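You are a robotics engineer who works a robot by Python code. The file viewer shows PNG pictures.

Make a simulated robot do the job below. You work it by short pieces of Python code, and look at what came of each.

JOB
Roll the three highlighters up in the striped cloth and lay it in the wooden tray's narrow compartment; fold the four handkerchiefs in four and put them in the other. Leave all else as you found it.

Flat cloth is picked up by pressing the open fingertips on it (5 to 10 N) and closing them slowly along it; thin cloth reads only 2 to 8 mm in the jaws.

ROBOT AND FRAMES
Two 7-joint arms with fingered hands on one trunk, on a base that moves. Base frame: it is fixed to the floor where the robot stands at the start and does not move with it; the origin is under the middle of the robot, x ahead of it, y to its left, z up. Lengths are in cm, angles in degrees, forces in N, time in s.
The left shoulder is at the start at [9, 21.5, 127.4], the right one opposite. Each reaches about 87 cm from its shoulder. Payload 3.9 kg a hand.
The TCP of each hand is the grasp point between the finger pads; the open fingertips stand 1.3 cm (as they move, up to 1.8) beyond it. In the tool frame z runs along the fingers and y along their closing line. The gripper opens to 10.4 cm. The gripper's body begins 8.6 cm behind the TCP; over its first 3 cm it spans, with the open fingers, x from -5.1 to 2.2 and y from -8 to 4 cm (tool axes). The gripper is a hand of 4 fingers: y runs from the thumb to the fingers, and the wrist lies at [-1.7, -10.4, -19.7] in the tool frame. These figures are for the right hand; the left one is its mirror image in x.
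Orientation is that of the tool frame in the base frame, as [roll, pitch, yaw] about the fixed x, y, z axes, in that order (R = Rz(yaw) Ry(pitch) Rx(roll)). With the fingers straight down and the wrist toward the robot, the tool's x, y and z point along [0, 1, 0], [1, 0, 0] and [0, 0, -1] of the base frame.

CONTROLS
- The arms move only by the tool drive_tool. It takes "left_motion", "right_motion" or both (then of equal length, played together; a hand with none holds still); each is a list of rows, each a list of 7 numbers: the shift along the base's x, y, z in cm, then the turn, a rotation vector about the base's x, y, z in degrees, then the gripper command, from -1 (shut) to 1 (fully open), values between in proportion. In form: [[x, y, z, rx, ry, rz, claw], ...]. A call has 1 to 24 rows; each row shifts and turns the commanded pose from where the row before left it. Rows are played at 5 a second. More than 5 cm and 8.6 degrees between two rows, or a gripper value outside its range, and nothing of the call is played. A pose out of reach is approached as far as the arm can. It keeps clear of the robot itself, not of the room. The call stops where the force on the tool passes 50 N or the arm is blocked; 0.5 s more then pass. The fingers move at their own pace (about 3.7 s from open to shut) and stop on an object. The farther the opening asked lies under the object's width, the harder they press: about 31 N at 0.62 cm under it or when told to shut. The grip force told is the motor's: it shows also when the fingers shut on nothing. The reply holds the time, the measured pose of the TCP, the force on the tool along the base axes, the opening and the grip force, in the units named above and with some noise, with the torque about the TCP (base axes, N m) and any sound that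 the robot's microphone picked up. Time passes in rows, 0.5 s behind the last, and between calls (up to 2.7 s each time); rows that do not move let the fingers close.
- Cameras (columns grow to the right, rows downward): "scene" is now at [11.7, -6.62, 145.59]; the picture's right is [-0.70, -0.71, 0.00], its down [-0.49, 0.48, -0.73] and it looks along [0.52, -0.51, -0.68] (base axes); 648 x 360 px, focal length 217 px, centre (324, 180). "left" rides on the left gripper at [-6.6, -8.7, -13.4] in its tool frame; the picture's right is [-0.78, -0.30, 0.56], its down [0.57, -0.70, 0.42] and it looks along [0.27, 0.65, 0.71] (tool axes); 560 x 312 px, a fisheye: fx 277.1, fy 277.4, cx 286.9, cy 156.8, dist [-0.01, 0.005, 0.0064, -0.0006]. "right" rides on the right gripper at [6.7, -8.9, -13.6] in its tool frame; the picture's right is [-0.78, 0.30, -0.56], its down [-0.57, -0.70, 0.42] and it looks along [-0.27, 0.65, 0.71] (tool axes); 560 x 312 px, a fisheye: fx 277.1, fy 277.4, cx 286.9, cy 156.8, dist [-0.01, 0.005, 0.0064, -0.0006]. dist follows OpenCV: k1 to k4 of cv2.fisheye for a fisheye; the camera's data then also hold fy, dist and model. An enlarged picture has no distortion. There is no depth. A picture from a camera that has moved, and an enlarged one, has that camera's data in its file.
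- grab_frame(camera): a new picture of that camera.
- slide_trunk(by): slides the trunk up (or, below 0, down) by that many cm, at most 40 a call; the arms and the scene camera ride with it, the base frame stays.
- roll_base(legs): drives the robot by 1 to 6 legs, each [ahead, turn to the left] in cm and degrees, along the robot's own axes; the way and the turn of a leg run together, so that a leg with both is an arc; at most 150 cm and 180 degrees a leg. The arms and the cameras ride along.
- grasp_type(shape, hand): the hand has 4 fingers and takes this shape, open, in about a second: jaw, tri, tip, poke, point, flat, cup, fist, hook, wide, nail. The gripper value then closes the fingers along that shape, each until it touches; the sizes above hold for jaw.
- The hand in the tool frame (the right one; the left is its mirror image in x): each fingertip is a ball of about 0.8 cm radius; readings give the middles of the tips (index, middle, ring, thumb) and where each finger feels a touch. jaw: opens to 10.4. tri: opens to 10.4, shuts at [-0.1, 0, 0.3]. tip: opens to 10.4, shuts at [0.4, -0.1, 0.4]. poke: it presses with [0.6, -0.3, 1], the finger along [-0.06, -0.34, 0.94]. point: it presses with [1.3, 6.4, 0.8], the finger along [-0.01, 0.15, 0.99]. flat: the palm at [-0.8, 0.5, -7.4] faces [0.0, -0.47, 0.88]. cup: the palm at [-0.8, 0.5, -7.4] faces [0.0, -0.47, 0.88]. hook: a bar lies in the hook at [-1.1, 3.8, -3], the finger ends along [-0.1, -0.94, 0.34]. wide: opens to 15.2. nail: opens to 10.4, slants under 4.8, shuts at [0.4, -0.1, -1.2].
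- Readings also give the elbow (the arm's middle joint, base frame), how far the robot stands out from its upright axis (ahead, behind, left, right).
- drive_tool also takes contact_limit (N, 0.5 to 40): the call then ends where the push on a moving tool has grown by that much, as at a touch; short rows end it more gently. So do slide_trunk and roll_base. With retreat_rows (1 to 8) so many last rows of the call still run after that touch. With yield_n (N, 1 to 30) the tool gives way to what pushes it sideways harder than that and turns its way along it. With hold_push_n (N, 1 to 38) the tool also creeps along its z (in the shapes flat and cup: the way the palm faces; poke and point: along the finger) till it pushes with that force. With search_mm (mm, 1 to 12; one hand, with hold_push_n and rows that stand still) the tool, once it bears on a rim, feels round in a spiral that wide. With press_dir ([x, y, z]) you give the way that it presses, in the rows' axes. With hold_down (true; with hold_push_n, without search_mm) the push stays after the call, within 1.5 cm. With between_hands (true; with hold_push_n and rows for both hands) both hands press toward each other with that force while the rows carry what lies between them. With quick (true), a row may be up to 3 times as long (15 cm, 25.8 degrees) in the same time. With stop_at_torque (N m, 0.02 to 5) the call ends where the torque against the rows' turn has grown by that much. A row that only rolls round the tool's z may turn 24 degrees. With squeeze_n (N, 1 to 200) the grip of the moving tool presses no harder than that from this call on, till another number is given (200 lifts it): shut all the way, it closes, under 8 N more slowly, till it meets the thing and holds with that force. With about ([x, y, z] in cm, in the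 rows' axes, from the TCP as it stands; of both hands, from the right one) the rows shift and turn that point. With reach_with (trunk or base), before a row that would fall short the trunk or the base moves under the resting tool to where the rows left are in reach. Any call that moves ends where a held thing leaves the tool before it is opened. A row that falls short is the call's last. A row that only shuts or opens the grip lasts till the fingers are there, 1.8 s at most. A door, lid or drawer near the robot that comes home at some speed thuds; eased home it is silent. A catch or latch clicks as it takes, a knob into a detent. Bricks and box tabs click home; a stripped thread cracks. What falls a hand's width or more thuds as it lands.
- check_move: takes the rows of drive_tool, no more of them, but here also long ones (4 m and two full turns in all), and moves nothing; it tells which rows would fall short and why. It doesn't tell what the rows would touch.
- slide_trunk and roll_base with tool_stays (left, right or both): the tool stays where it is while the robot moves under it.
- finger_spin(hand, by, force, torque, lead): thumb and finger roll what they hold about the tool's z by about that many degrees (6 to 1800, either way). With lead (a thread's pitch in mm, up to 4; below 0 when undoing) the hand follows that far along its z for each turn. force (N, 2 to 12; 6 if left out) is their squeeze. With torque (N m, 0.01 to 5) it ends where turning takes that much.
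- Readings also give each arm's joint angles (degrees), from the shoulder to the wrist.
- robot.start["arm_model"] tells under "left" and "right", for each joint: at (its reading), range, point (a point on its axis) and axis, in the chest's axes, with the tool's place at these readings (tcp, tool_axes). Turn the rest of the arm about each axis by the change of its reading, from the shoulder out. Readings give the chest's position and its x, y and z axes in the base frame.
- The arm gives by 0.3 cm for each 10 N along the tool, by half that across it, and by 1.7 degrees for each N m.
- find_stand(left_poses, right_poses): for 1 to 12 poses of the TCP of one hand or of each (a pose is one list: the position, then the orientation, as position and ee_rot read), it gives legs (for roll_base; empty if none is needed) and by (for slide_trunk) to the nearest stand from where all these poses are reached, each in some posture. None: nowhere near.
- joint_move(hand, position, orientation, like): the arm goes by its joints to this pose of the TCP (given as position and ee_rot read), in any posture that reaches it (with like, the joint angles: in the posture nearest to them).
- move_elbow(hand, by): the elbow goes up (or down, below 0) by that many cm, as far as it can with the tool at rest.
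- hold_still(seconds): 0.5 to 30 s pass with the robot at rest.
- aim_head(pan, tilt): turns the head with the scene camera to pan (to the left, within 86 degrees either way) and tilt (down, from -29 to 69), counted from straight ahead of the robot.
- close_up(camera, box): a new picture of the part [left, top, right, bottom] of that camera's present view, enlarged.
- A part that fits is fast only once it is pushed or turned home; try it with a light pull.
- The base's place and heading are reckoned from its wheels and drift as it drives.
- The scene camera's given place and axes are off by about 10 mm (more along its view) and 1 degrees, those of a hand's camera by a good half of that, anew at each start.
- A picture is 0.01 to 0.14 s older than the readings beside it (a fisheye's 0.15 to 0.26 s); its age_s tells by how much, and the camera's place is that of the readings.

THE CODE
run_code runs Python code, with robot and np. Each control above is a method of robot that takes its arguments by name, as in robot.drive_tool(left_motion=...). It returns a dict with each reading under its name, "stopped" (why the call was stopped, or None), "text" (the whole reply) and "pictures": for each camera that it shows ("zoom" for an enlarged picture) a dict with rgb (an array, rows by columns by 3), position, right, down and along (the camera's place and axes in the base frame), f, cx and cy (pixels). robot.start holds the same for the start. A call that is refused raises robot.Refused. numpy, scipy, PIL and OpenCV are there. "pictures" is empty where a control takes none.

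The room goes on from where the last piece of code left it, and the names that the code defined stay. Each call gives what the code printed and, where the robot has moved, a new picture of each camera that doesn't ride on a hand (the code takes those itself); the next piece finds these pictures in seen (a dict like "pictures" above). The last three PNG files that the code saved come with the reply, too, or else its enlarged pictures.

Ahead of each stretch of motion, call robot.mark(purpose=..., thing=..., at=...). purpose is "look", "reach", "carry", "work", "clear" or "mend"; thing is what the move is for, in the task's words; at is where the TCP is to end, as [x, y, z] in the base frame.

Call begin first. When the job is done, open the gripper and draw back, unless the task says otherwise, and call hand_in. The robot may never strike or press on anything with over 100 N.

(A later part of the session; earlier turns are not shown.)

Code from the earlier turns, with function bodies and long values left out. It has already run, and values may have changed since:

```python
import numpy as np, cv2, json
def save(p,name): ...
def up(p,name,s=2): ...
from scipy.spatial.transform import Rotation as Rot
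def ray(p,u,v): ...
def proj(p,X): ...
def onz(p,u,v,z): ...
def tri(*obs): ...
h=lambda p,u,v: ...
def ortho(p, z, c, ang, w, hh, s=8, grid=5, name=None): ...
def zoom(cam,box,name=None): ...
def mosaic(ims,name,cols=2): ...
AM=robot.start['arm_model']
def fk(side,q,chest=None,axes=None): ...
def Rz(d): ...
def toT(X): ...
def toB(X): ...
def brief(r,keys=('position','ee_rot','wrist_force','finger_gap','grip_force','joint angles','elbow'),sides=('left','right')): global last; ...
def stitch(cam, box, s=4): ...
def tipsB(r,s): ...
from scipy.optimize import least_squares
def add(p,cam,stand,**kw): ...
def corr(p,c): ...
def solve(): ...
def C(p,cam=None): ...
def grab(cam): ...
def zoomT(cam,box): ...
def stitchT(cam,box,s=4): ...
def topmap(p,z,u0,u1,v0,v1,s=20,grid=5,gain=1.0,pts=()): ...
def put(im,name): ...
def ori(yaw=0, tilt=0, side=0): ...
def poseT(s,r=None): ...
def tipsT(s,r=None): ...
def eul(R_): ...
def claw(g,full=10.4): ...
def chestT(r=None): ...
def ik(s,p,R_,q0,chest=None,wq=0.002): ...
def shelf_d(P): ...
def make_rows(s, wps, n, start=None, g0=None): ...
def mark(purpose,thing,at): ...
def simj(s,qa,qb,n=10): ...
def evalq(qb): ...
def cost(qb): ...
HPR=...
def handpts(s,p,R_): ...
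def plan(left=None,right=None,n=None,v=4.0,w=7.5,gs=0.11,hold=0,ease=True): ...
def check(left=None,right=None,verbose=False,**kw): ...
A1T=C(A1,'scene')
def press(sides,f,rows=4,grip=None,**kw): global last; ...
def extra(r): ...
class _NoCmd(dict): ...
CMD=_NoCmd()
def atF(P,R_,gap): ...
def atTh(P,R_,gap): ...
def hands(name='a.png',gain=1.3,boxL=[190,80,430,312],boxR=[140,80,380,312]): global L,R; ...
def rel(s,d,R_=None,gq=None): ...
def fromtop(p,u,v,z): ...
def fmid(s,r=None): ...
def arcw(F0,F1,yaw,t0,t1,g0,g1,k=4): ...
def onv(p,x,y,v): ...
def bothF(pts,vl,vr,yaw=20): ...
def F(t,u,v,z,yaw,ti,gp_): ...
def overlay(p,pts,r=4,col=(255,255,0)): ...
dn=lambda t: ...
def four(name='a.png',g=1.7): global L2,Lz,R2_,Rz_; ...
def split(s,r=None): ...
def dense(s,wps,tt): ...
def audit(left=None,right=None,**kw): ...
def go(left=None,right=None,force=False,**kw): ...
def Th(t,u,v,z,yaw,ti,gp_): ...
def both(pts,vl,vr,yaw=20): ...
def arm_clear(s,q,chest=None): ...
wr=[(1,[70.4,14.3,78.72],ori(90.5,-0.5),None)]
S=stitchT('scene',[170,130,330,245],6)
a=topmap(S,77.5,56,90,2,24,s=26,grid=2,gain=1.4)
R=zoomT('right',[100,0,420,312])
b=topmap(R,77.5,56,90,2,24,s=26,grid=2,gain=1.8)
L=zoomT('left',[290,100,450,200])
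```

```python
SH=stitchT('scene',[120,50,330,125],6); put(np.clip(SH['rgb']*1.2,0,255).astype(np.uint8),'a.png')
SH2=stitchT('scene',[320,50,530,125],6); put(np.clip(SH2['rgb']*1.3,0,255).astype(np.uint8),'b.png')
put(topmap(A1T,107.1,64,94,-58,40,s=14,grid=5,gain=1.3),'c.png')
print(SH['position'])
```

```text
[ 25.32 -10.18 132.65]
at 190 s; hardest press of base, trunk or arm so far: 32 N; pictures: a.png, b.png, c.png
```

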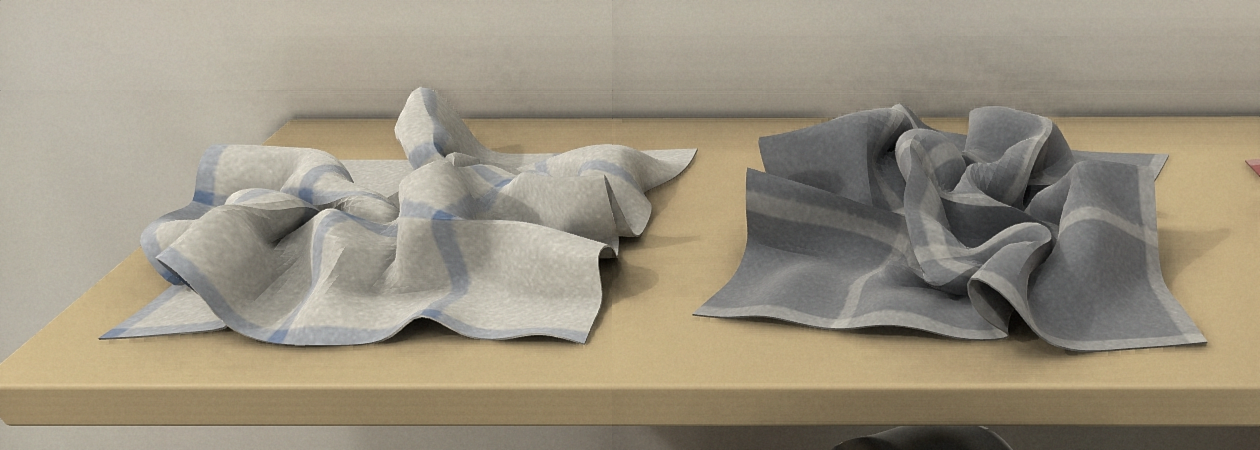

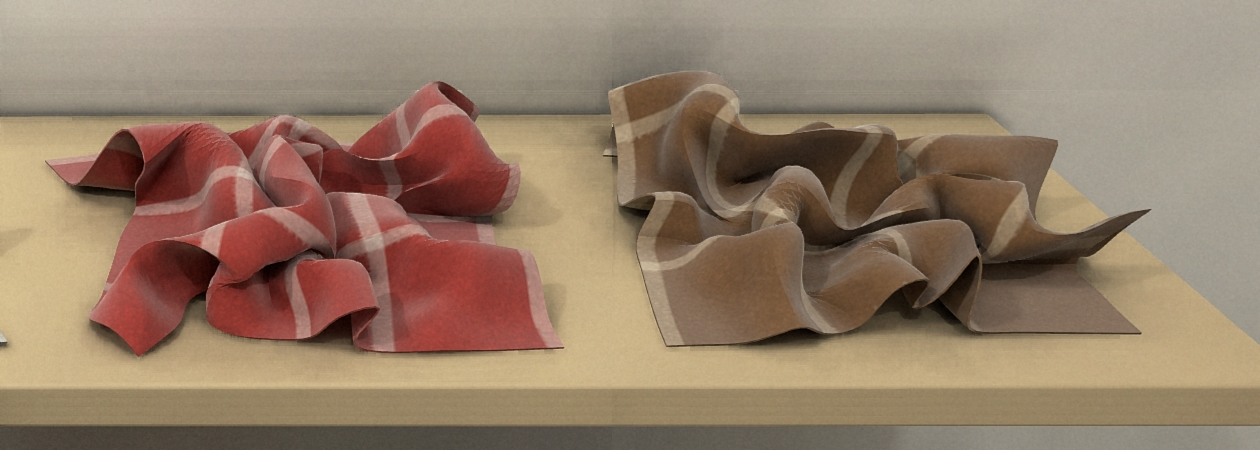

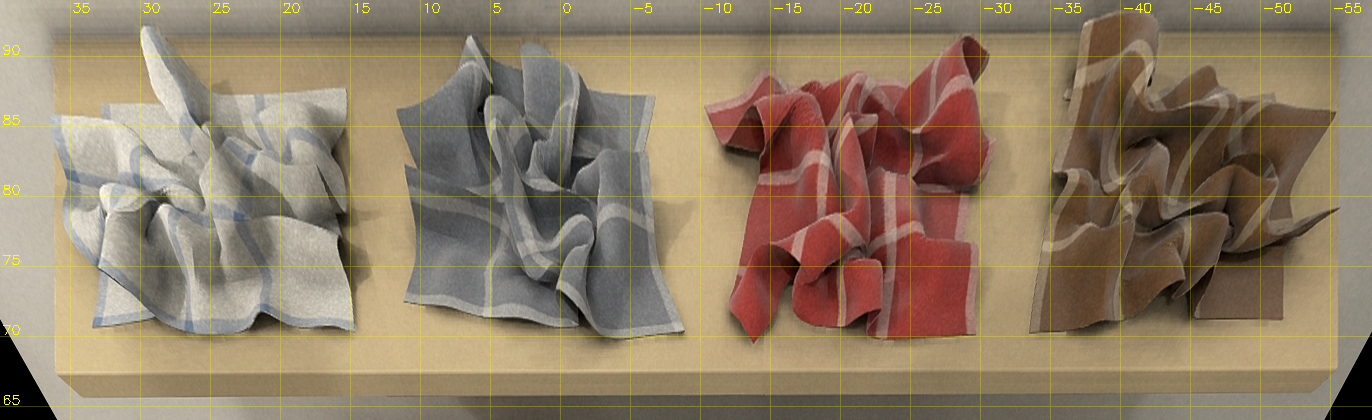

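```python
def ikH(s,p,R_,q0,c,ax,wq=0.002):
    rg=np.array(AM[s]['range'],float); q0=np.clip(q0,rg[:,0]+1.5,rg[:,1]-1.5)
    def f(q):
        t,Rt,_,_=fk(s,q,c,ax)
        return np.concatenate([t-p,Rot.from_matrix(Rt@R_.T).as_rotvec()*30,(q-q0)*wq])
    so=least_squares(f,q0,bounds=(rg[:,0]+1,rg[:,1]-1))
    return so.x,np.linalg.norm(so.fun[:6])
def hyp(du,dv,hd,z):
    c,ax=chestT(); c=c+[du,dv,0]; c[2]=z
    return c,(Rz(hd)@ax.T).T
def sw(s,p,R_,c,ax):
    w=np.array(p)+R_@np.array([-1.7*(1 if s=='right' else -1),-10.4,-19.7]); sh=c+ax.T@np.array([6.45+2,-21.5 if s=='right' else 21.5,0.5])
    return np.linalg.norm(w-sh)
PS={'left':[('wh',[72.5,31.5,108],-25,25),('br',[72.8,-35.8,108],-25,25),('brP',[66.5,-35,107.3],-25,45),('hang',[52,5,103],-20,70),('M0',[57,-18,101],0,90),('M1',[57,12,82],15,45),('M2',[57,-12,77],20,30),('P',[56,1,74.6],-22,45),('T0',[74,32,101],-15,95),('T1',[87,32,89],-15,55),('T2',[75,32,79],-15,25),('T3',[62,32,79],-15,25)],
 'right':[('wh',[73,17,108],15,25),('br',[73.5,-49.5,108],15,25),('brP',[66.5,-50,107.3],15,45),('hang',[52,-20,103],20,70),('M0',[82,-18,101],50,95),('M1',[82,12,82],55,45),('M2',[82,-12,77],55,30),('P',[56,-11,74.6],22,45),('T0',[74,20.4,101],30,95),('T1',[87,20.4,89],30,55),('T2',[75,20.4,79],30,25),('T3',[62,20.4,79],30,25)]}
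print(chestT()[0])
for cand in [(0,0,0,111.7),(0,0,12,111.7),(4,.4,10,111.7),(6,0,0,111.7),(4,.4,10,106)]:
    c,ax=hyp(*cand); print(cand)
    for s in PS: print('  ',s,' '.join('%s %.0f'%(n_,sw(s,p,ori(y,t),c,ax)) for n_,p,y,t in PS[s]))
c,ax=hyp(4,.4,10,111.7)
for s in PS:
    q=np.array([-30,40,10,110,0,20,30.])
    for n_,p,y,t in PS[s]:
        q1,e=ikH(s,np.array(p,float),ori(y,t),q,c,ax); el=fk(s,q1,c,ax)[2][3]
        print(s,n_,q1.round(0),'e %.1f'%e,el.round(0))
```

```text
[ 12.94  -9.79 111.73]
(0, 0, 0, 111.7)
   left wh 47 br 54 brP 45 hang 16 M0 39 M1 28 M2 41 P 35 T0 50 T1 56 T2 50 T3 41
   right wh 55 br 44 brP 36 hang 16 M0 55 M1 60 M2 56 P 36 T0 60 T1 65 T2 60 T3 53
(0, 0, 12, 111.7)
   left wh 50 br 58 brP 49 hang 19 M0 42 M1 31 M2 44 P 37 T0 53 T1 60 T2 52 T3 43
   right wh 51 br 42 brP 35 hang 14 M0 51 M1 56 M2 52 P 34 T0 56 T1 60 T2 56 T3 49
(4, 0.4, 10, 111.7)
   left wh 46 br 55 brP 46 hang 16 M0 40 M1 28 M2 42 P 35 T0 49 T1 56 T2 49 T3 40
   right wh 49 br 40 brP 33 hang 13 M0 48 M1 53 M2 49 P 33 T0 54 T1 58 T2 54 T3 48
(6, 0, 0, 111.7)
   left wh 42 br 50 brP 42 hang 13 M0 37 M1 25 M2 39 P 32 T0 46 T1 52 T2 45 T3 38
   right wh 52 br 39 brP 32 hang 13 M0 50 M1 56 M2 51 P 34 T0 56 T1 60 T2 56 T3 50
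(4, 0.4, 10, 106)
   left wh 47 br 56 brP 47 hang 12 M0 37 M1 24 M2 39 P 30 T0 46 T1 54 T2 47 T3 37
   right wh 51 br 41 brP 34 hang 7 M0 46 M1 51 M2 47 P 28 T0 52 T1 56 T2 52 T3 45
left wh [-30. 129.  13.  98.  19.  26.  94.] e 0.0 [ 23.  38. 128.]
left br [ 72. -22. -44.  74.   2. -76.  46.] e 0.0 [ 45.   0. 103.]
left brP [ 44. -22. -59.  91. -30. -67.  49.] e 0.0 [39.  2. 93.]
left hang [-57. -22. -22. 143. -90.  52.  78.] e 2.0 [ 4. -4. 94.]
left M0 [-52. -21. -71. 107. -18.  41. -41.] e 0.0 [ 5. -4. 94.]
left M1 [-37.  16. -31. 125. -85. -29.  85.] e 0.0 [ 3. 16. 88.]
left M2 [-25. -10. -61.  95. -88. -63.  77.] e 0.0 [12.  4. 86.]
left P [-34.  19. -37. 119. -21.   1.  17.] e 0.0 [ 4. 18. 88.]
left T0 [ 5. 29. -4. 91.  7. 42. 31.] e 0.0 [23. 28. 87.]
left T1 [ 27.  45. -29.  70.   4.  17.  48.] e 0.0 [32. 34. 94.]
left T2 [ 16.  65. -34. 100.  55. -17.  10.] e 0.0 [ 24.  40. 100.]
left T3 [-17.  78. -19. 116.  18.  -3.  46.] e 0.0 [ 13.  41. 105.]
right wh [ 55. -22. -30.  85. -28. -90.  40.] e 0.0 [ 45. -11.  97.]
right br [-27.  69.  51. 123.  80. -57.   7.] e 0.0 [ 26. -58. 104.]
right brP [-65.  58.  55. 122. -32.  18. 112.] e 0.0 [ 12. -56. 109.]
right hang [-65. -22. -15. 143. -68.  48.  59.] e 6.4 [  5. -19.  96.]
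right M0 [  9.  29. -14.  92.   4.  45.  36.] e 0.0 [ 38. -42.  87.]
right M1 [ 33.  17. -47.  78.  11.  -7.  25.] e 0.0 [ 47. -31.  89.]
right M2 [ 36.  60. -66.  91.   6.   6.  57.] e 0.0 [ 47. -49. 100.]
right P [-55.  -3. -34. 121. -26.   8.   4.] e 0.0 [  5. -28.  93.]
right T0 [ 17. -22. -36.  77.  25.  36. -43.] e 0.0 [ 35. -16.  87.]
right T1 [ 47.  -3. -41.  47. -82. -25. 113.] e 0.0 [ 49. -20.  93.]
right T2 [ 24. -22. -33.  65. -38. -42.  40.] e 0.0 [ 37. -15.  88.]
right T3 [  0. -22. -51.  83. -51. -48.  42.] e 0.0 [ 27. -17.  86.]
at 190 s; hardest press of base, trunk or arm so far: 32 N; pictures: none, as the robot has not moved
```

```python
S=stitchT('scene',[150,130,330,245],6)
put(topmap(S,77.5,54,94,2,42,s=22,grid=2,gain=1.4),'a.png')
wr=[(1,[66,12.8,79.35],ori(89,2),claw(8.3)),(2,[61,9,81],ori(80,10),claw(8.0)),(3,[58,1,87],ori(52,18),claw(7))]
wl=[(1.5,[61,35,85],ori(-25,30),None),(2.4,[68,41.5,79],ori(-25,30),None),(3,atF([71.5,40.2,76.3],ori(-25,30),2.6),ori(-25,30),None)]
check(left=wl,right=wr,verbose=True)
```

```text
rows 10
every row is in reach
    [53.99 25.93 88.02] [-65.  72.  24. 129.  -5.  12.  66.] e 0.0 cl 25.6 [  5.  38. 111.]
    [54.97 27.6  87.86] [-63.  74.  24. 125.  -3.  14.  66.] e 0.0 cl 24.7 [  6.  39. 111.]
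    [57.22 30.64 86.96] [-57.  77.  20. 117.  -0.  17.  66.] e 0.0 cl 23.0 [  8.  40. 111.]
    [59.62 33.45 85.74] [-49.  80.  13. 109.   2.  21.  65.] e 0.0 cl 21.6 [ 11.  40. 110.]
    [62.04 36.16 84.35] [-38.  83.   3. 101.   5.  24.  64.] e 0.0 cl 20.8 [ 14.  41. 109.]
    [64.42 38.68 82.58] [-24.  83.  -9.  91.   4.  28.  64.] e 0.0 cl 20.6 [ 17.  41. 108.]
    [66.8  40.87 80.43] [-11.  80. -21.  80.   2.  33.  66.] e 0.0 cl 21.1 [ 20.  41. 105.]
    [68.28 41.5  78.55] [ -3.  77. -27.  73.  -0.  35.  66.] e 0.0 cl 21.5 [ 22.  40. 104.]
    [69.05 41.45 77.23] [  0.  74. -30.  70.  -1.  35.  66.] e 0.0 cl 21.8 [ 23.  40. 102.]
    [69.51 41.25 76.11] [  2.  72. -31.  68.  -1.  36.  65.] e 0.0 cl 22.1 [ 23.  40. 102.]
    [69.62 41.08 75.6 ] [  3.  72. -32.  67.  -2.  36.  65.] e 0.0 cl 22.3 [ 23.  39. 101.]
left shelf clearance arm 20.6 hand 11.8; lowest body z 76.7; ikerr 0.00 q [  3.  72. -32.  67.  -2.  36.  65.] elbow [ 23.36  39.42 101.22] wrist [53.22 50.58 87.39]
    [70.46 13.52 78.77] [ 75.  -2. -65.  46.  89. -55. -39.] e 0.0 cl 1.4 [ 48. -22. 104.]
    [69.16 13.43 78.85] [ 73.   2. -66.  54.  87. -54. -33.] e 0.0 cl 1.9 [ 48. -24. 104.]
    [66.85 13.01 79.2 ] [ 70.   7. -68.  67.  83. -52. -25.] e 0.0 cl 2.5 [ 49. -27. 103.]
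    [64.66 12.24 79.62] [ 67.  13. -69.  78.  77. -50. -17.] e 0.0 cl 3.1 [ 49. -30. 102.]
    [62.6  10.74 80.22] [ 62.  19. -69.  90.  69. -47.  -8.] e 0.0 cl 3.7 [ 48. -34. 100.]
    [61.33  9.43 80.79] [ 57.  23. -69.  98.  62. -46.  -1.] e 0.0 cl 4.7 [ 47. -36.  99.]
    [60.3   7.88 81.66] [ 53.  27. -67. 105.  53. -46.   7.] e 0.0 cl 5.8 [ 45. -39.  97.]
    [59.36  5.83 83.14] [ 46.  30. -65. 113.  41. -49.  17.] e 0.0 cl 7.6 [ 43. -41.  95.]
    [58.7   3.88 84.67] [ 41.  32. -62. 120.  31. -53.  25.] e 0.0 cl 9.7 [ 41. -43.  94.]
    [58.2   1.96 86.22] [ 36.  33. -60. 125.  22. -57.  32.] e 0.0 cl 11.9 [ 39. -44.  92.]
    [58.  1. 87.] [ 34.  33. -60. 127.  18. -59.  35.] e 0.0 cl 13.0 [ 38. -44.  92.]
right shelf clearance arm 1.4 hand 2.5; lowest body z 83.7; ikerr 0.00 q [ 34.  33. -60. 127.  18. -59.  35.] elbow [ 38.17 -43.94  91.83] wrist [ 49.47 -12.65 102.47]
hand-hand clearance 9.1
at 190 s; hardest press of base, trunk or arm so far: 32 N; pictures: scene, a.png
```

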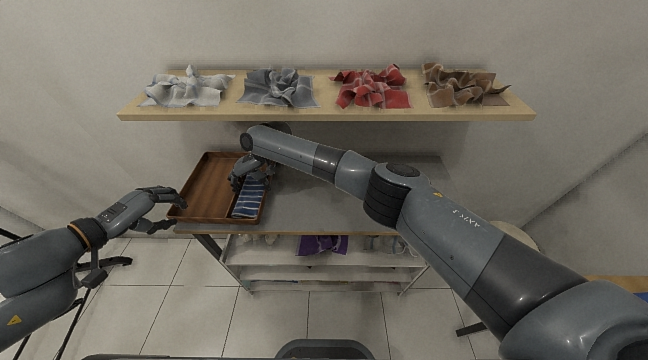

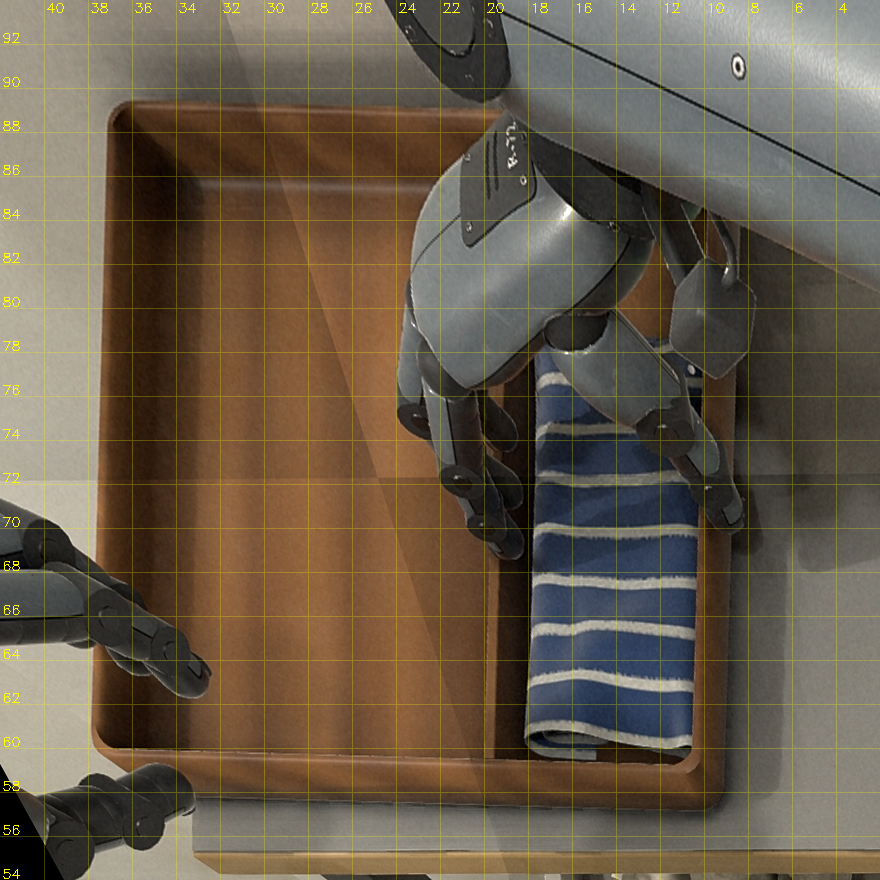

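```python
mark('clear','striped cloth roll; left hand to the tray side',[58,1,87])
r=go(left=wl,right=wr,v=3.2,w=6)
print(tipsT('left'))
S=stitchT('scene',[150,130,330,245],6)
put(topmap(S,77.5,54,94,2,46,s=20,grid=2,gain=1.4),'a.png')
L=grab('left'); R=grab('right'); mosaic([cv2.resize(np.clip(x['rgb']*1.3,0,255).astype(np.uint8),None,fx=1.4,fy=1.4) for x in (L,R)],'b.png')
```

```text
left rows 12 / 12 err [ 0.01  0.01 -0.1 ] rot err [ 0.09 -0.04 -0.09]
right rows 12 / 12 err [-0.02  0.01  0.11] rot err [0.2  0.1  0.11]
t 193.1 stopped: None | base [7.86, -14.23, -21.9] chest [8.36, -13.92, 111.68]
  left T [69.63 41.09 75.5 ] F [-0.15 -0.17  0.3 ] gap 2.63 grip 0.0 rot [150.0, -0.1, 42.9] elbowT [ 23.78  39.92 102.71] q [4.9, 75.1, -38.4, 69.5, 8.3, 34.6, 58.9]
  right T [57.98  1.01 87.11] F [ 0.22 -0.02 -0.1 ] gap 6.88 grip 0.1 rot [161.9, -0.2, 120.1] elbowT [ 39.55 -45.05  93.7 ] q [37.8, 36.5, -62.8, 127.9, 18.6, -57.2, 40.3]
  >> ["left joints allow a turn about the tool's z of: [60.0, -230.0]", "right joints allow a turn about the tool's z of: [90.0, -230.0]", 'hardest press of base, trunk or arm so far: 32 N', 'stops so far: 1']
[[70.97 39.51 76.16]
 [71.83 41.24 76.14]
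 [72.54 43.18 76.57]
 [68.04 41.85 74.07]]
at 193 s; hardest press of base, trunk or arm so far: 32 N; pictures: scene, a.png, b.png
```

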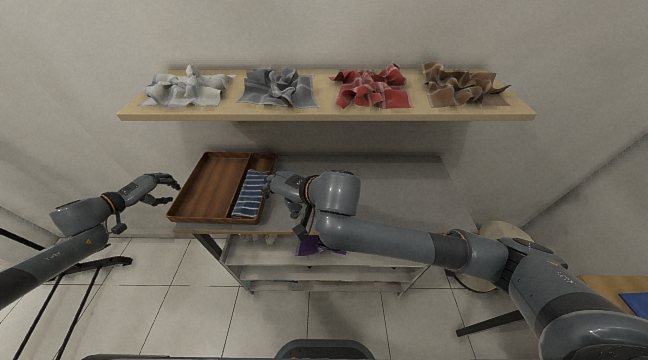

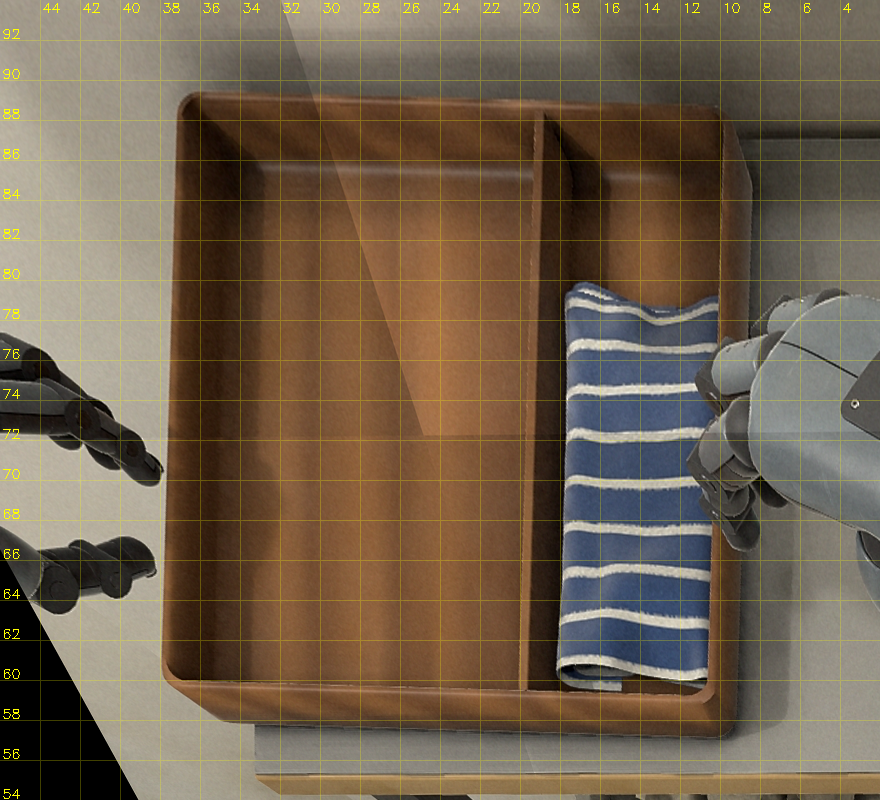

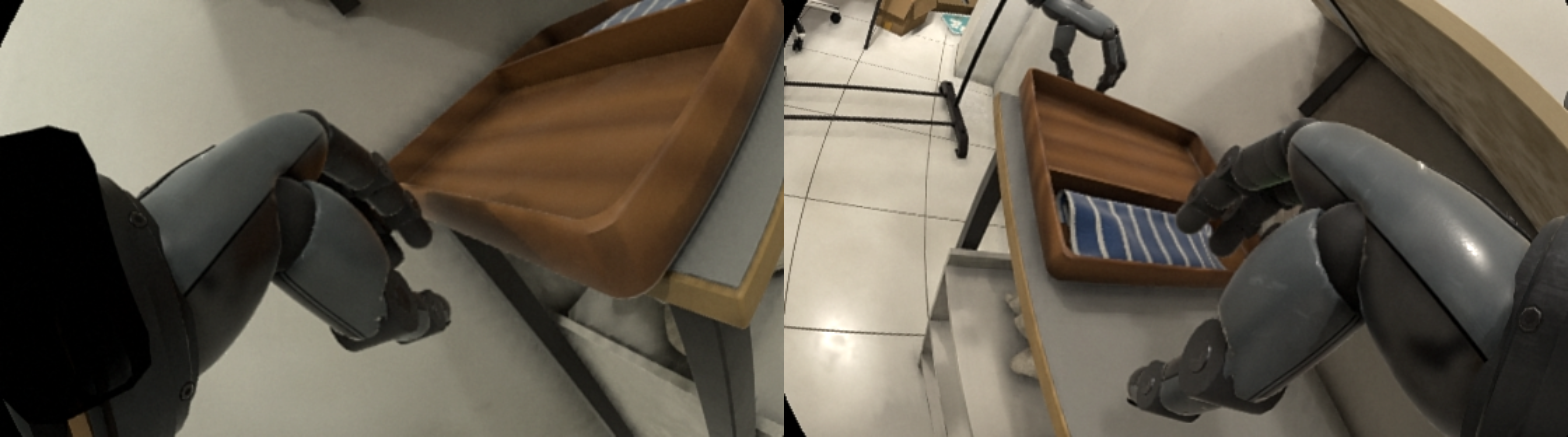

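```python
ZS=107.0; ES=67.6; ZT=74.3; ET=57.3
p,R_=poseT('left')
mark('mend','wooden tray back to its place',p+[0,-3.6,0])
r=go(left=[(1,p+[0,-3.6,0.1],None,None)],right=[(1,[58,-3,93],ori(38,18),claw(6.6))],n=7)
wl=[(0.7,[66,40,79],ori(-25,28),claw(3.2)),(2,[59,35,94],ori(-25,22),claw(5)),(3.2,[59.5,22,111.5],ori(-25,16),claw(7.5)),(3.8,[64,15,114],ori(-25,15),claw(8.6)),F(4.5,75.3,8.7,111.5,-25,15,9.2)]
wr=[(1.6,[58.5,-7,102],ori(24,17),claw(6.5)),(3.2,[60.5,-9,112],ori(18,15),claw(6.5)),(3.8,[64.5,-8.5,113],ori(18,15),claw(6.5)),F(4.5,73.0,-5.6,111.5,18,15,6.5)]
check(left=wl,right=wr)
S=stitchT('scene',[150,130,330,245],6)
put(topmap(S,77.5,54,94,2,46,s=20,grid=2,gain=1.4),'a.png')
```

```text
left rows 7 / 7 err [0.04 0.   0.02] rot err [ 0.05 -0.13 -0.  ]
right rows 7 / 7 err [ 0.03  0.04 -0.07] rot err [ 0.14 -0.02  0.01]
t 195.0 stopped: None | base [7.85, -14.23, -21.9] chest [8.34, -13.91, 111.69]
  left T [69.67 37.5  75.62] F [-0.45  0.57  0.1 ] gap 2.63 grip 0.0 rot [149.9, -0.2, 42.9] elbowT [ 22.66  40.   102.7 ] q [1.1, 75.1, -34.6, 77.9, 8.4, 27.9, 57.3]
  right T [58.03 -2.96 92.93] F [ 0.02  0.22 -0.4 ] gap 6.59 grip 0.0 rot [161.9, -0.1, 106.0] elbowT [ 39.84 -45.5   94.29] q [38.4, 37.5, -57.9, 136.7, 14.2, -74.3, 51.1]
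  >> ['left_touch: [[-1.66, 2.84, -0.23], -, -, -]', "left joints allow a turn about the tool's z of: [290.0, -190.0]", "right joints allow a turn about the tool's z of: [60.0, -240.0]", 'hardest press of base, trunk or arm so far: 32 N', 'stops so far: 1']
rows 17
left hand would fall short: row 14, 15, 16 (row 14: joint 1, 7 at its end (1 is at the shoulder); short by 2.9 cm and 0.0 degrees; another posture of the arm reaches the last pose; with reach_with the robot looks for a place from which the rows are in reach)
left shelf clearance arm 17.0 hand 0.9; lowest body z 76.7; ikerr 1.33 q [-17. 135.  18. 104. -35.  25. 163.] elbow [ 26.2   32.85 131.37] wrist [ 57.39  18.91 126.79]
right shelf clearance arm 11.8 hand 1.1; lowest body z 95.7; ikerr 0.00 q [ 64.  29. -37. 118.  34. -99.  52.] elbow [ 48.61 -38.55 103.9 ] wrist [ 55.22 -13.14 127.14]
hand-hand clearance 9.3
at 195 s; hardest press of base, trunk or arm so far: 32 N; pictures: scene, a.png
```

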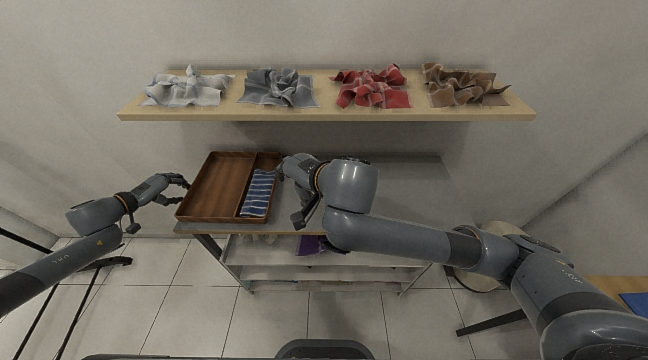

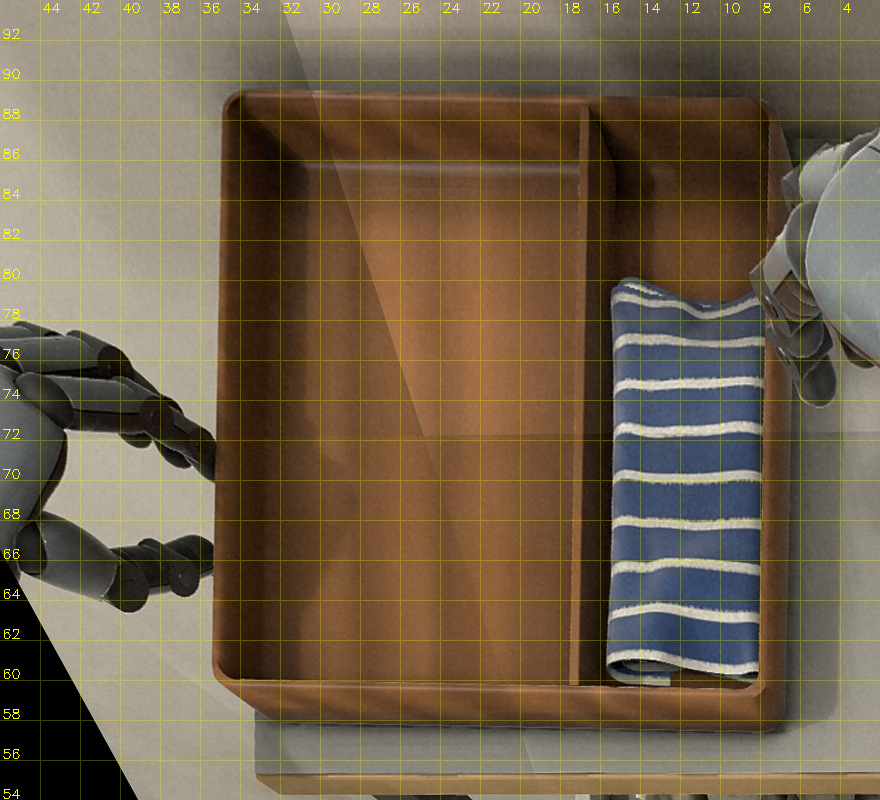

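```python
def chk(wl=None,wr=None,show=True):
    o={}
    for s,w in (('left',wl),('right',wr)):
        if not w: continue
        p,R_=poseT(s); rows=[]
        for x in w:
            P=np.array(x[-3],float); R2=x[-2] if x[-2] is not None else R_
            rows.append([float(a) for a in (*toB(P-p),*toB(np.degrees(Rot.from_matrix(R2@R_.T).as_rotvec())),0)]); p,R_=P,R2
        o[s+'_motion']=rows
    t='\n'.join(l for l in robot.check_move(**o)['text'].split('\n') if 'fingertips at' not in l)
    if show: print(t)
    return t
def W(u,v,z,y,t): return ([u,v,z],ori(y,t),None)
tail=[W(70.3,11,110.5,-25,15),W(70.3,11,106.2,-25,15),W(64,11,106.2,-25,15),W(66.8,10,106.6,-25,46),W(66,11,118,-25,40),W(63,8,132,-25,30),W(58,-18,118,-15,35),W(57,-18,101,-10,60),W(57,12,82,15,45),W(57,-12,77,20,30)]
for name,head in {'a':[W(66,40,79,-25,28),W(59,35,94,-25,22),W(59.5,22,111.5,-25,16)],
 'b':[W(66,40,79,-20,20),W(59,33,86,-10,0),W(59.5,22,98,-10,5),W(59.5,15,112,-20,10)],
 'c':[W(66,40,79,-25,28),W(58,25,86,-25,15),W(59,10,95,-25,10),W(59.5,10,112,-25,15)],
 'd':[W(66,40,79,-15,28),W(58,30,88,5,20),W(59,22,98,5,15),W(59.5,14,112,-10,15)],
 'e':[W(66,40,79,-25,35),W(58,30,88,-25,50),W(59,20,98,-25,50),W(59.5,14,112,-25,40)]}.items():
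    print(name,end=' '); chk(wl=head+tail)
tailR=[W(58.5,-7,102,24,17),W(60.5,-9,112,18,15),W(69,-7,111,18,15),W(69,-7,106.5,18,15),W(64.5,-7,106.5,18,15),W(66.8,-7,106.6,18,46),W(66,-12,118,18,40),W(63,-17,132,20,30),W(62,-43,118,30,35),W(63,-42,101,35,80),W(76,-35,101,45,95),W(82,-18,101,50,95),W(82,12,82,55,45),W(82,-12,77,55,30)]
chk(wr=tailR)
```

```text
a left hand would fall short: row 10, 11, 12, 13 (row 10: joint 2, 7 at its end (1 is at the shoulder); short by 24.6 cm and 9.0 degrees; another posture of the arm reaches the last pose; with reach_with the robot looks for a place from which the rows are in reach)
b left hand would fall short: row 11, 12, 13, 14 (row 11: joint 2, 7 at its end (1 is at the shoulder); short by 24.6 cm and 9.0 degrees; another posture of the arm reaches the last pose; with reach_with the robot looks for a place from which the rows are in reach)
c left hand would fall short: row 11, 12, 13, 14 (row 11: joint 2, 7 at its end (1 is at the shoulder); short by 24.6 cm and 9.0 degrees; another posture of the arm reaches the last pose; with reach_with the robot looks for a place from which the rows are in reach)
d left hand would fall short: row 4, 5, 10, 11, 12, 13, 14 (row 4: joint 6, 7 at its end (1 is at the shoulder); short by 9.0 cm and 9.0 degrees; another posture of the arm reaches the last pose; with reach_with the robot looks for a place from which the rows are in reach)
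e left hand would fall short: row 10, 11, 12, 13, 14 (row 10: joint 6, 7 at its end (1 is at the shoulder); short by 5.7 cm and 4.0 degrees; another posture of the arm reaches the last pose; with reach_with the robot looks for a place from which the rows are in reach)
every row is in reach
at 195 s; hardest press of base, trunk or arm so far: 32 N; pictures: scene
```

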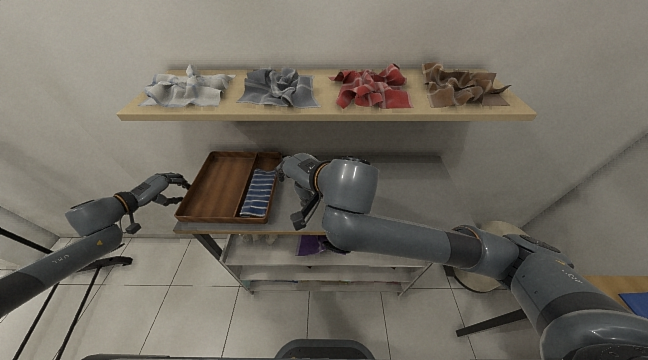

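```python
import itertools
res=[]
for y1,t1,y2,t2,v2 in itertools.product((-10,5),(30,),(10,25),(10,25),(36,26)):
    head=[W(65,41,79,y1,t1),W(58,v2,83,y2,t2),W(58,22,96,y2/2,10),W(59.5,16,111.5,-15,15)]
    t=chk(wl=head+tail,show=False); print((y1,t1,y2,t2,v2),t[:130])
```

```text
(-10, 30, 10, 10, 36) left hand would fall short: row 4, 5, 10, 11, 12, 13, 14 (row 4: joint 6, 7 at its end (1 is at the shoulder); short by 9.0 cm and
(-10, 30, 10, 10, 26) left hand would fall short: row 4, 5, 10, 11, 12, 13, 14 (row 4: joint 6, 7 at its end (1 is at the shoulder); short by 9.0 cm and
(-10, 30, 10, 25, 36) left hand would fall short: row 4, 5, 10, 11, 12, 13, 14 (row 4: joint 6, 7 at its end (1 is at the shoulder); short by 9.0 cm and
(-10, 30, 10, 25, 26) left hand would fall short: row 4, 5, 10, 11, 12, 13, 14 (row 4: joint 6, 7 at its end (1 is at the shoulder); short by 9.0 cm and
(-10, 30, 25, 10, 36) left hand would fall short: row 4, 5, 10, 11, 12, 13, 14 (row 4: joint 6, 7 at its end (1 is at the shoulder); short by 10.4 cm an
(-10, 30, 25, 10, 26) left hand would fall short: row 4, 5, 6, 7, 8, 12, 13, 14 (row 4: the arm would meet the robot's body; short by 12.8 cm and 21.0 d
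(-10, 30, 25, 25, 36) left hand would fall short: row 4, 5, 10, 11, 12, 13, 14 (row 4: joint 6, 7 at its end (1 is at the shoulder); short by 10.4 cm an
(-10, 30, 25, 25, 26) left hand would fall short: row 3, 4, 5, 12, 13, 14 (row 3: the arm would meet the robot's body; short by 7.1 cm and 11.0 degrees;
(5, 30, 10, 10, 36) left hand would fall short: row 4, 5, 10, 11, 12, 13, 14 (row 4: joint 6, 7 at its end (1 is at the shoulder); short by 9.0 cm and
(5, 30, 10, 10, 26) left hand would fall short: row 4, 5, 10, 11, 12, 13, 14 (row 4: joint 6, 7 at its end (1 is at the shoulder); short by 9.0 cm and
(5, 30, 10, 25, 36) left hand would fall short: row 4, 5, 10, 11, 12, 13, 14 (row 4: joint 6, 7 at its end (1 is at the shoulder); short by 9.0 cm and
(5, 30, 10, 25, 26) left hand would fall short: row 4, 5, 10, 11, 12, 13, 14 (row 4: joint 6, 7 at its end (1 is at the shoulder); short by 9.0 cm and
(5, 30, 25, 10, 36) left hand would fall short: row 4, 5, 10, 11, 12, 13, 14 (row 4: joint 6, 7 at its end (1 is at the shoulder); short by 10.4 cm an
(5, 30, 25, 10, 26) left hand would fall short: row 4, 5, 6, 7, 8, 12, 13, 14 (row 4: the arm would meet the robot's body; short by 12.8 cm and 21.0 d
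(5, 30, 25, 25, 36) left hand would fall short: row 4, 5, 10, 11, 12, 13, 14 (row 4: joint 6, 7 at its end (1 is at the shoulder); short by 10.4 cm an
(5, 30, 25, 25, 26) left hand would fall short: row 3, 4, 5, 12, 13, 14 (row 3: the arm would meet the robot's body; short by 7.1 cm and 11.0 degrees;
at 195 s; hardest press of base, trunk or arm so far: 32 N; pictures: scene
```

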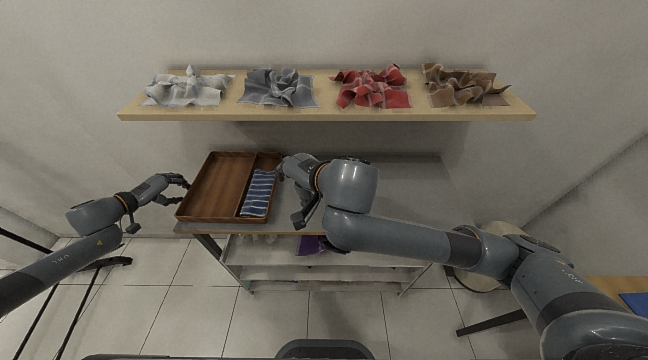

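```python
c,ax=chestT()
q0=np.array(last['left_joint angles'])
qa,e=ik('left',np.array([62,42,81.]),ori(-22,26),q0); print(qa.round(0),e)
for tgt,Rt_ in (([58,22,108],ori(-25,16)),([59,18,112],ori(-25,15)),([56,24,100],ori(-20,15))):
  for like in ([40,40,-30,125,30,-85,55],[30,55,-10,125,45,-85,50]):
    qb,e=ik('left',np.array(tgt,float),Rt_,np.array(like,float)); print(tgt,qb.round(0),'e %.2f'%e,'elbow',fk('left',qb,c,ax)[2][3].round(0))
    out=[]
    for t in np.linspace(0,1,9):
        q=qa+(qb-qa)*t; p,R_,pts,_=fk('left',q,c,ax); H=handpts('left',p,R_)
        out.append('%s sh%.0f'%(p.round(0),(shelf_d(H)-HPR[:,3]).min()))
    print('    ',' | '.join(out))
```

```text
[-30.  86.  -8.  90.  10.  28.  62.] 0.0012904989755228421
[58, 22, 108] [  18.   36.   33.  141.   67. -109.    6.] e 0.00 elbow [31. 30. 91.]
     [62. 42. 81.] sh16 | [68. 42. 86.] sh10 | [72. 41. 91.] sh5 | [74. 39. 95.] sh1 | [73. 36. 99.] sh-2 | [ 72.  32. 102.] sh-1 | [ 68.  28. 105.] sh-1 | [ 63.  25. 107.] sh1 | [ 58.  22. 108.] sh3
[58, 22, 108] [  12.   44.   33.  141.   73. -100.    9.] e 0.00 elbow [28. 34. 93.]
     [62. 42. 81.] sh16 | [68. 42. 86.] sh10 | [72. 41. 91.] sh5 | [73. 39. 95.] sh1 | [73. 36. 99.] sh-2 | [ 71.  32. 102.] sh-1 | [ 68.  28. 105.] sh-1 | [ 63.  25. 107.] sh0 | [ 58.  22. 108.] sh3
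[59, 18, 112] [  28.   41.   25.  140.   68. -111.   16.] e 0.00 elbow [35. 31. 95.]
     [62. 42. 81.] sh16 | [69. 41. 87.] sh9 | [73. 40. 92.] sh4 | [75. 38. 97.] sh-1 | [ 75.  34. 101.] sh-1 | [ 73.  29. 105.] sh-1 | [ 70.  24. 108.] sh1 | [ 65.  20. 110.] sh4 | [ 59.  18. 112.] sh6
[59, 18, 112] [  22.   51.   26.  140.   74. -102.   19.] e 0.00 elbow [32. 35. 97.]
     [62. 42. 81.] sh16 | [69. 41. 87.] sh9 | [73. 40. 92.] sh4 | [75. 38. 97.] sh-1 | [ 75.  34. 101.] sh-0 | [ 73.  29. 105.] sh-1 | [ 70.  25. 108.] sh2 | [ 65.  21. 110.] sh4 | [ 59.  18. 112.] sh6
[56, 24, 100] [-65.  80.  65. 143.  87. -39.  13.] e 0.69 elbow [  9.  40. 115.]
     [62. 42. 81.] sh16 | [65. 42. 86.] sh11 | [66. 41. 90.] sh8 | [67. 40. 93.] sh5 | [66. 39. 96.] sh2 | [65. 36. 98.] sh-0 | [63. 33. 99.] sh0 | [ 60.  29. 100.] sh2 | [ 56.  24. 100.] sh5
[56, 24, 100] [-65.  80.  65. 143.  87. -39.  13.] e 0.69 elbow [  9.  40. 115.]
     [62. 42. 81.] sh16 | [65. 42. 86.] sh11 | [66. 41. 90.] sh8 | [67. 40. 93.] sh5 | [66. 39. 96.] sh2 | [65. 36. 98.] sh-0 | [63. 33. 99.] sh0 | [ 60.  29. 100.] sh2 | [ 56.  24. 100.] sh5
at 195 s; hardest press of base, trunk or arm so far: 32 N; pictures: none, as the robot has not moved
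```

```python
def Wm(u,v,z,y,t): return ([u,-19.7-v,z],ori(-y,t),None)
def routineL(v,Wf):
    return [Wf(59,max(v+8,20) if v>0 else v,100,-20,30),Wf(61,v+3,111.5,-22,25),Wf(70,v+2,110.5,-22,15),Wf(70,v+2,106.2,-22,15),Wf(64.5,v+2,106.2,-22,15),Wf(66.8,v+1,106.6,-22,46),Wf(66,v+2,118,-22,45),Wf(64,v,132,-22,45),Wf(59,-18,118,-15,45),Wf(57,-18,101,-10,60),Wf(57,12,82,15,45),Wf(57,-12,77,20,30),Wf(57,-5,80,0,25),Wf(57,2,74.5,-22,25),Wf(56.3,1,74,-22,46),Wf(56,10,100,-20,60),Wf(60,32,101,-15,80),Wf(74,32,101,-15,95),Wf(87,32,89,-15,55),Wf(75,32,79,-15,25)]
for v in (31,9,-15,-36):
    print(v,end=' '); chk(wr=routineL(v,Wm))
```

```text
31 right hand would fall short: row 1, 2, 3, 4, 5, 6, 7, 8, 9, 10, 11, 12 (row 1: the arm would meet the robot's body; short by 44.8 cm and 17.0 degrees; another posture of the arm reaches the last pose; with reach_with the robot looks for a place from which the rows are in reach)
9 right hand would fall short: row 1, 2, 3, 6, 7, 16, 17, 18, 19, 20 (row 1: the arm would meet the robot's body; short by 26.5 cm and 15.0 degrees; another posture of the arm reaches the last pose; with reach_with the robot looks for a place from which the rows are in reach)
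-15 right hand would fall short: row 17, 18, 19, 20 (row 17: joint 7 at its end (1 is at the shoulder); short by 16.3 cm and 15.0 degrees; another posture of the arm reaches the last pose; with reach_with the robot looks for a place from which the rows are in reach)
-36 right hand would fall short: row 17, 18, 19, 20 (row 17: joint 7 at its end (1 is at the shoulder); short by 16.3 cm and 15.0 degrees; another posture of the arm reaches the last pose; with reach_with the robot looks for a place from which the rows are in reach)
at 195 s; hardest press of base, trunk or arm so far: 32 N; pictures: scene
```

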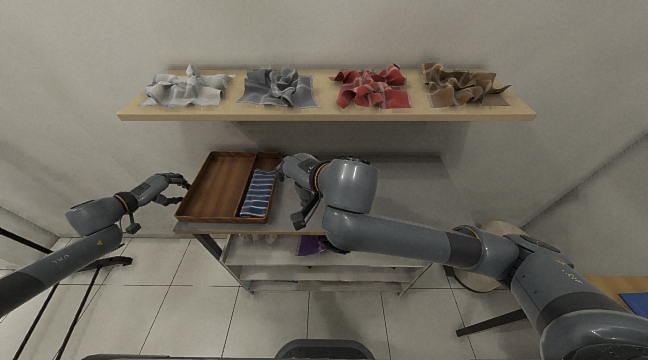

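```python
mark('clear','wooden tray',[67,43,79])
r=go(left=[(1,[69.2,40,76.4],None,None),(2,[67,43,80],ori(-22,26),claw(3.6))],quiet=True)
mark('reach','gray handkerchief (stand back for the shelf)',[58,43,80])
r=robot.roll_base(legs=[[-9,0]]); brief(r); CMD.clear(); extra(r)
c,ax=chestT(); print(c,ax)
qa=np.array(last['left_joint angles'])
for tgt,Rt_ in (([54,24,111],ori(-22,20)),([52,28,110],ori(-20,20)),([56,20,114],ori(-22,18))):
  for like in ([40,40,-30,125,30,-85,55],):
    qb,e=ik('left',np.array(tgt,float),Rt_,np.array(like,float)); print(tgt,qb.round(0),'e %.2f'%e,'elbow',fk('left',qb,c,ax)[2][3].round(0))
    out=[]
    for t in np.linspace(0,1,9):
        q=qa+(qb-qa)*t; p,R_,pts,_=fk('left',q,c,ax); H=handpts('left',p,R_)
        out.append('%s sh%.0f'%(p.round(0),(shelf_d(H)-HPR[:,3]).min()))
    print('    ',' | '.join(out))
S=stitchT('scene',[150,60,510,270],3)
mosaic([topmap(S,74.3,54,94,-58,40,s=10,grid=5,gain=1.3)],'a.png')
put(topmap(S,107.0,64,94,-58,40,s=14,grid=5,gain=1.3),'b.png')
```

```text
>> ["left joints allow a turn about the tool's z of: [300.0, -200.0]", 'hardest press of base, trunk or arm so far: 32 N', 'stops so far: 1']
t 197.9 stopped: None | base [-0.15, -10.3, -22.0] chest [-0.04, -10.56, 111.68]
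  left T [57.9  43.01 80.01] F [-0.02 -0.22  0.  ] gap 3.55 grip 0.0 rot [154.3, 0.3, 46.1] elbowT [ 12.09  41.33 108.39] q [-5.0, 86.9, -31.6, 80.5, 11.5, 29.7, 63.9]
  right T [48.98 -2.92 92.89] F [ 0.32  0.02 -0.1 ] gap 6.59 grip 0.1 rot [162.0, -0.1, 106.1] elbowT [ 30.88 -45.45  94.42] q [38.4, 37.5, -57.9, 136.7, 14.2, -74.3, 51.1]
  >> ['hardest press of base, trunk or arm so far: 32 N', 'stops so far: 1']
[  3.92  -9.81 111.68] [[ 1.  0. -0.]
 [-0.  1. -0.]
 [ 0.  0.  1.]]
[54, 24, 111] [  23.   42.   29.  132.   65. -101.    6.] e 0.00 elbow [24. 32. 94.]
     [58. 43. 80.] sh19 | [65. 41. 85.] sh11 | [69. 39. 91.] sh5 | [71. 37. 96.] sh-1 | [ 71.  34. 100.] sh-1 | [ 69.  31. 104.] sh-1 | [ 65.  28. 107.] sh2 | [ 60.  25. 110.] sh4 | [ 54.  24. 111.] sh8
[52, 28, 110] [  20.   40.   36.  132.   66. -104.    1.] e 0.00 elbow [23. 32. 93.]
     [58. 43. 80.] sh19 | [65. 41. 86.] sh11 | [69. 40. 91.] sh5 | [71. 38. 96.] sh-1 | [ 70.  36. 101.] sh-1 | [ 68.  33. 105.] sh-1 | [ 63.  31. 107.] sh2 | [ 58.  29. 109.] sh5 | [ 52.  28. 110.] sh9
[56, 20, 114] [  32.   47.   20.  129.   64. -102.   14.] e 0.00 elbow [27. 33. 98.]
     [58. 43. 80.] sh19 | [65. 41. 85.] sh11 | [70. 39. 91.] sh4 | [72. 36. 96.] sh-2 | [ 72.  33. 101.] sh-1 | [ 70.  29. 105.] sh-0 | [ 67.  25. 109.] sh3 | [ 62.  22. 112.] sh6 | [ 56.  20. 114.] sh9
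at 198 s; hardest press of base, trunk or arm so far: 32 N; pictures: scene, a.png, b.png
```

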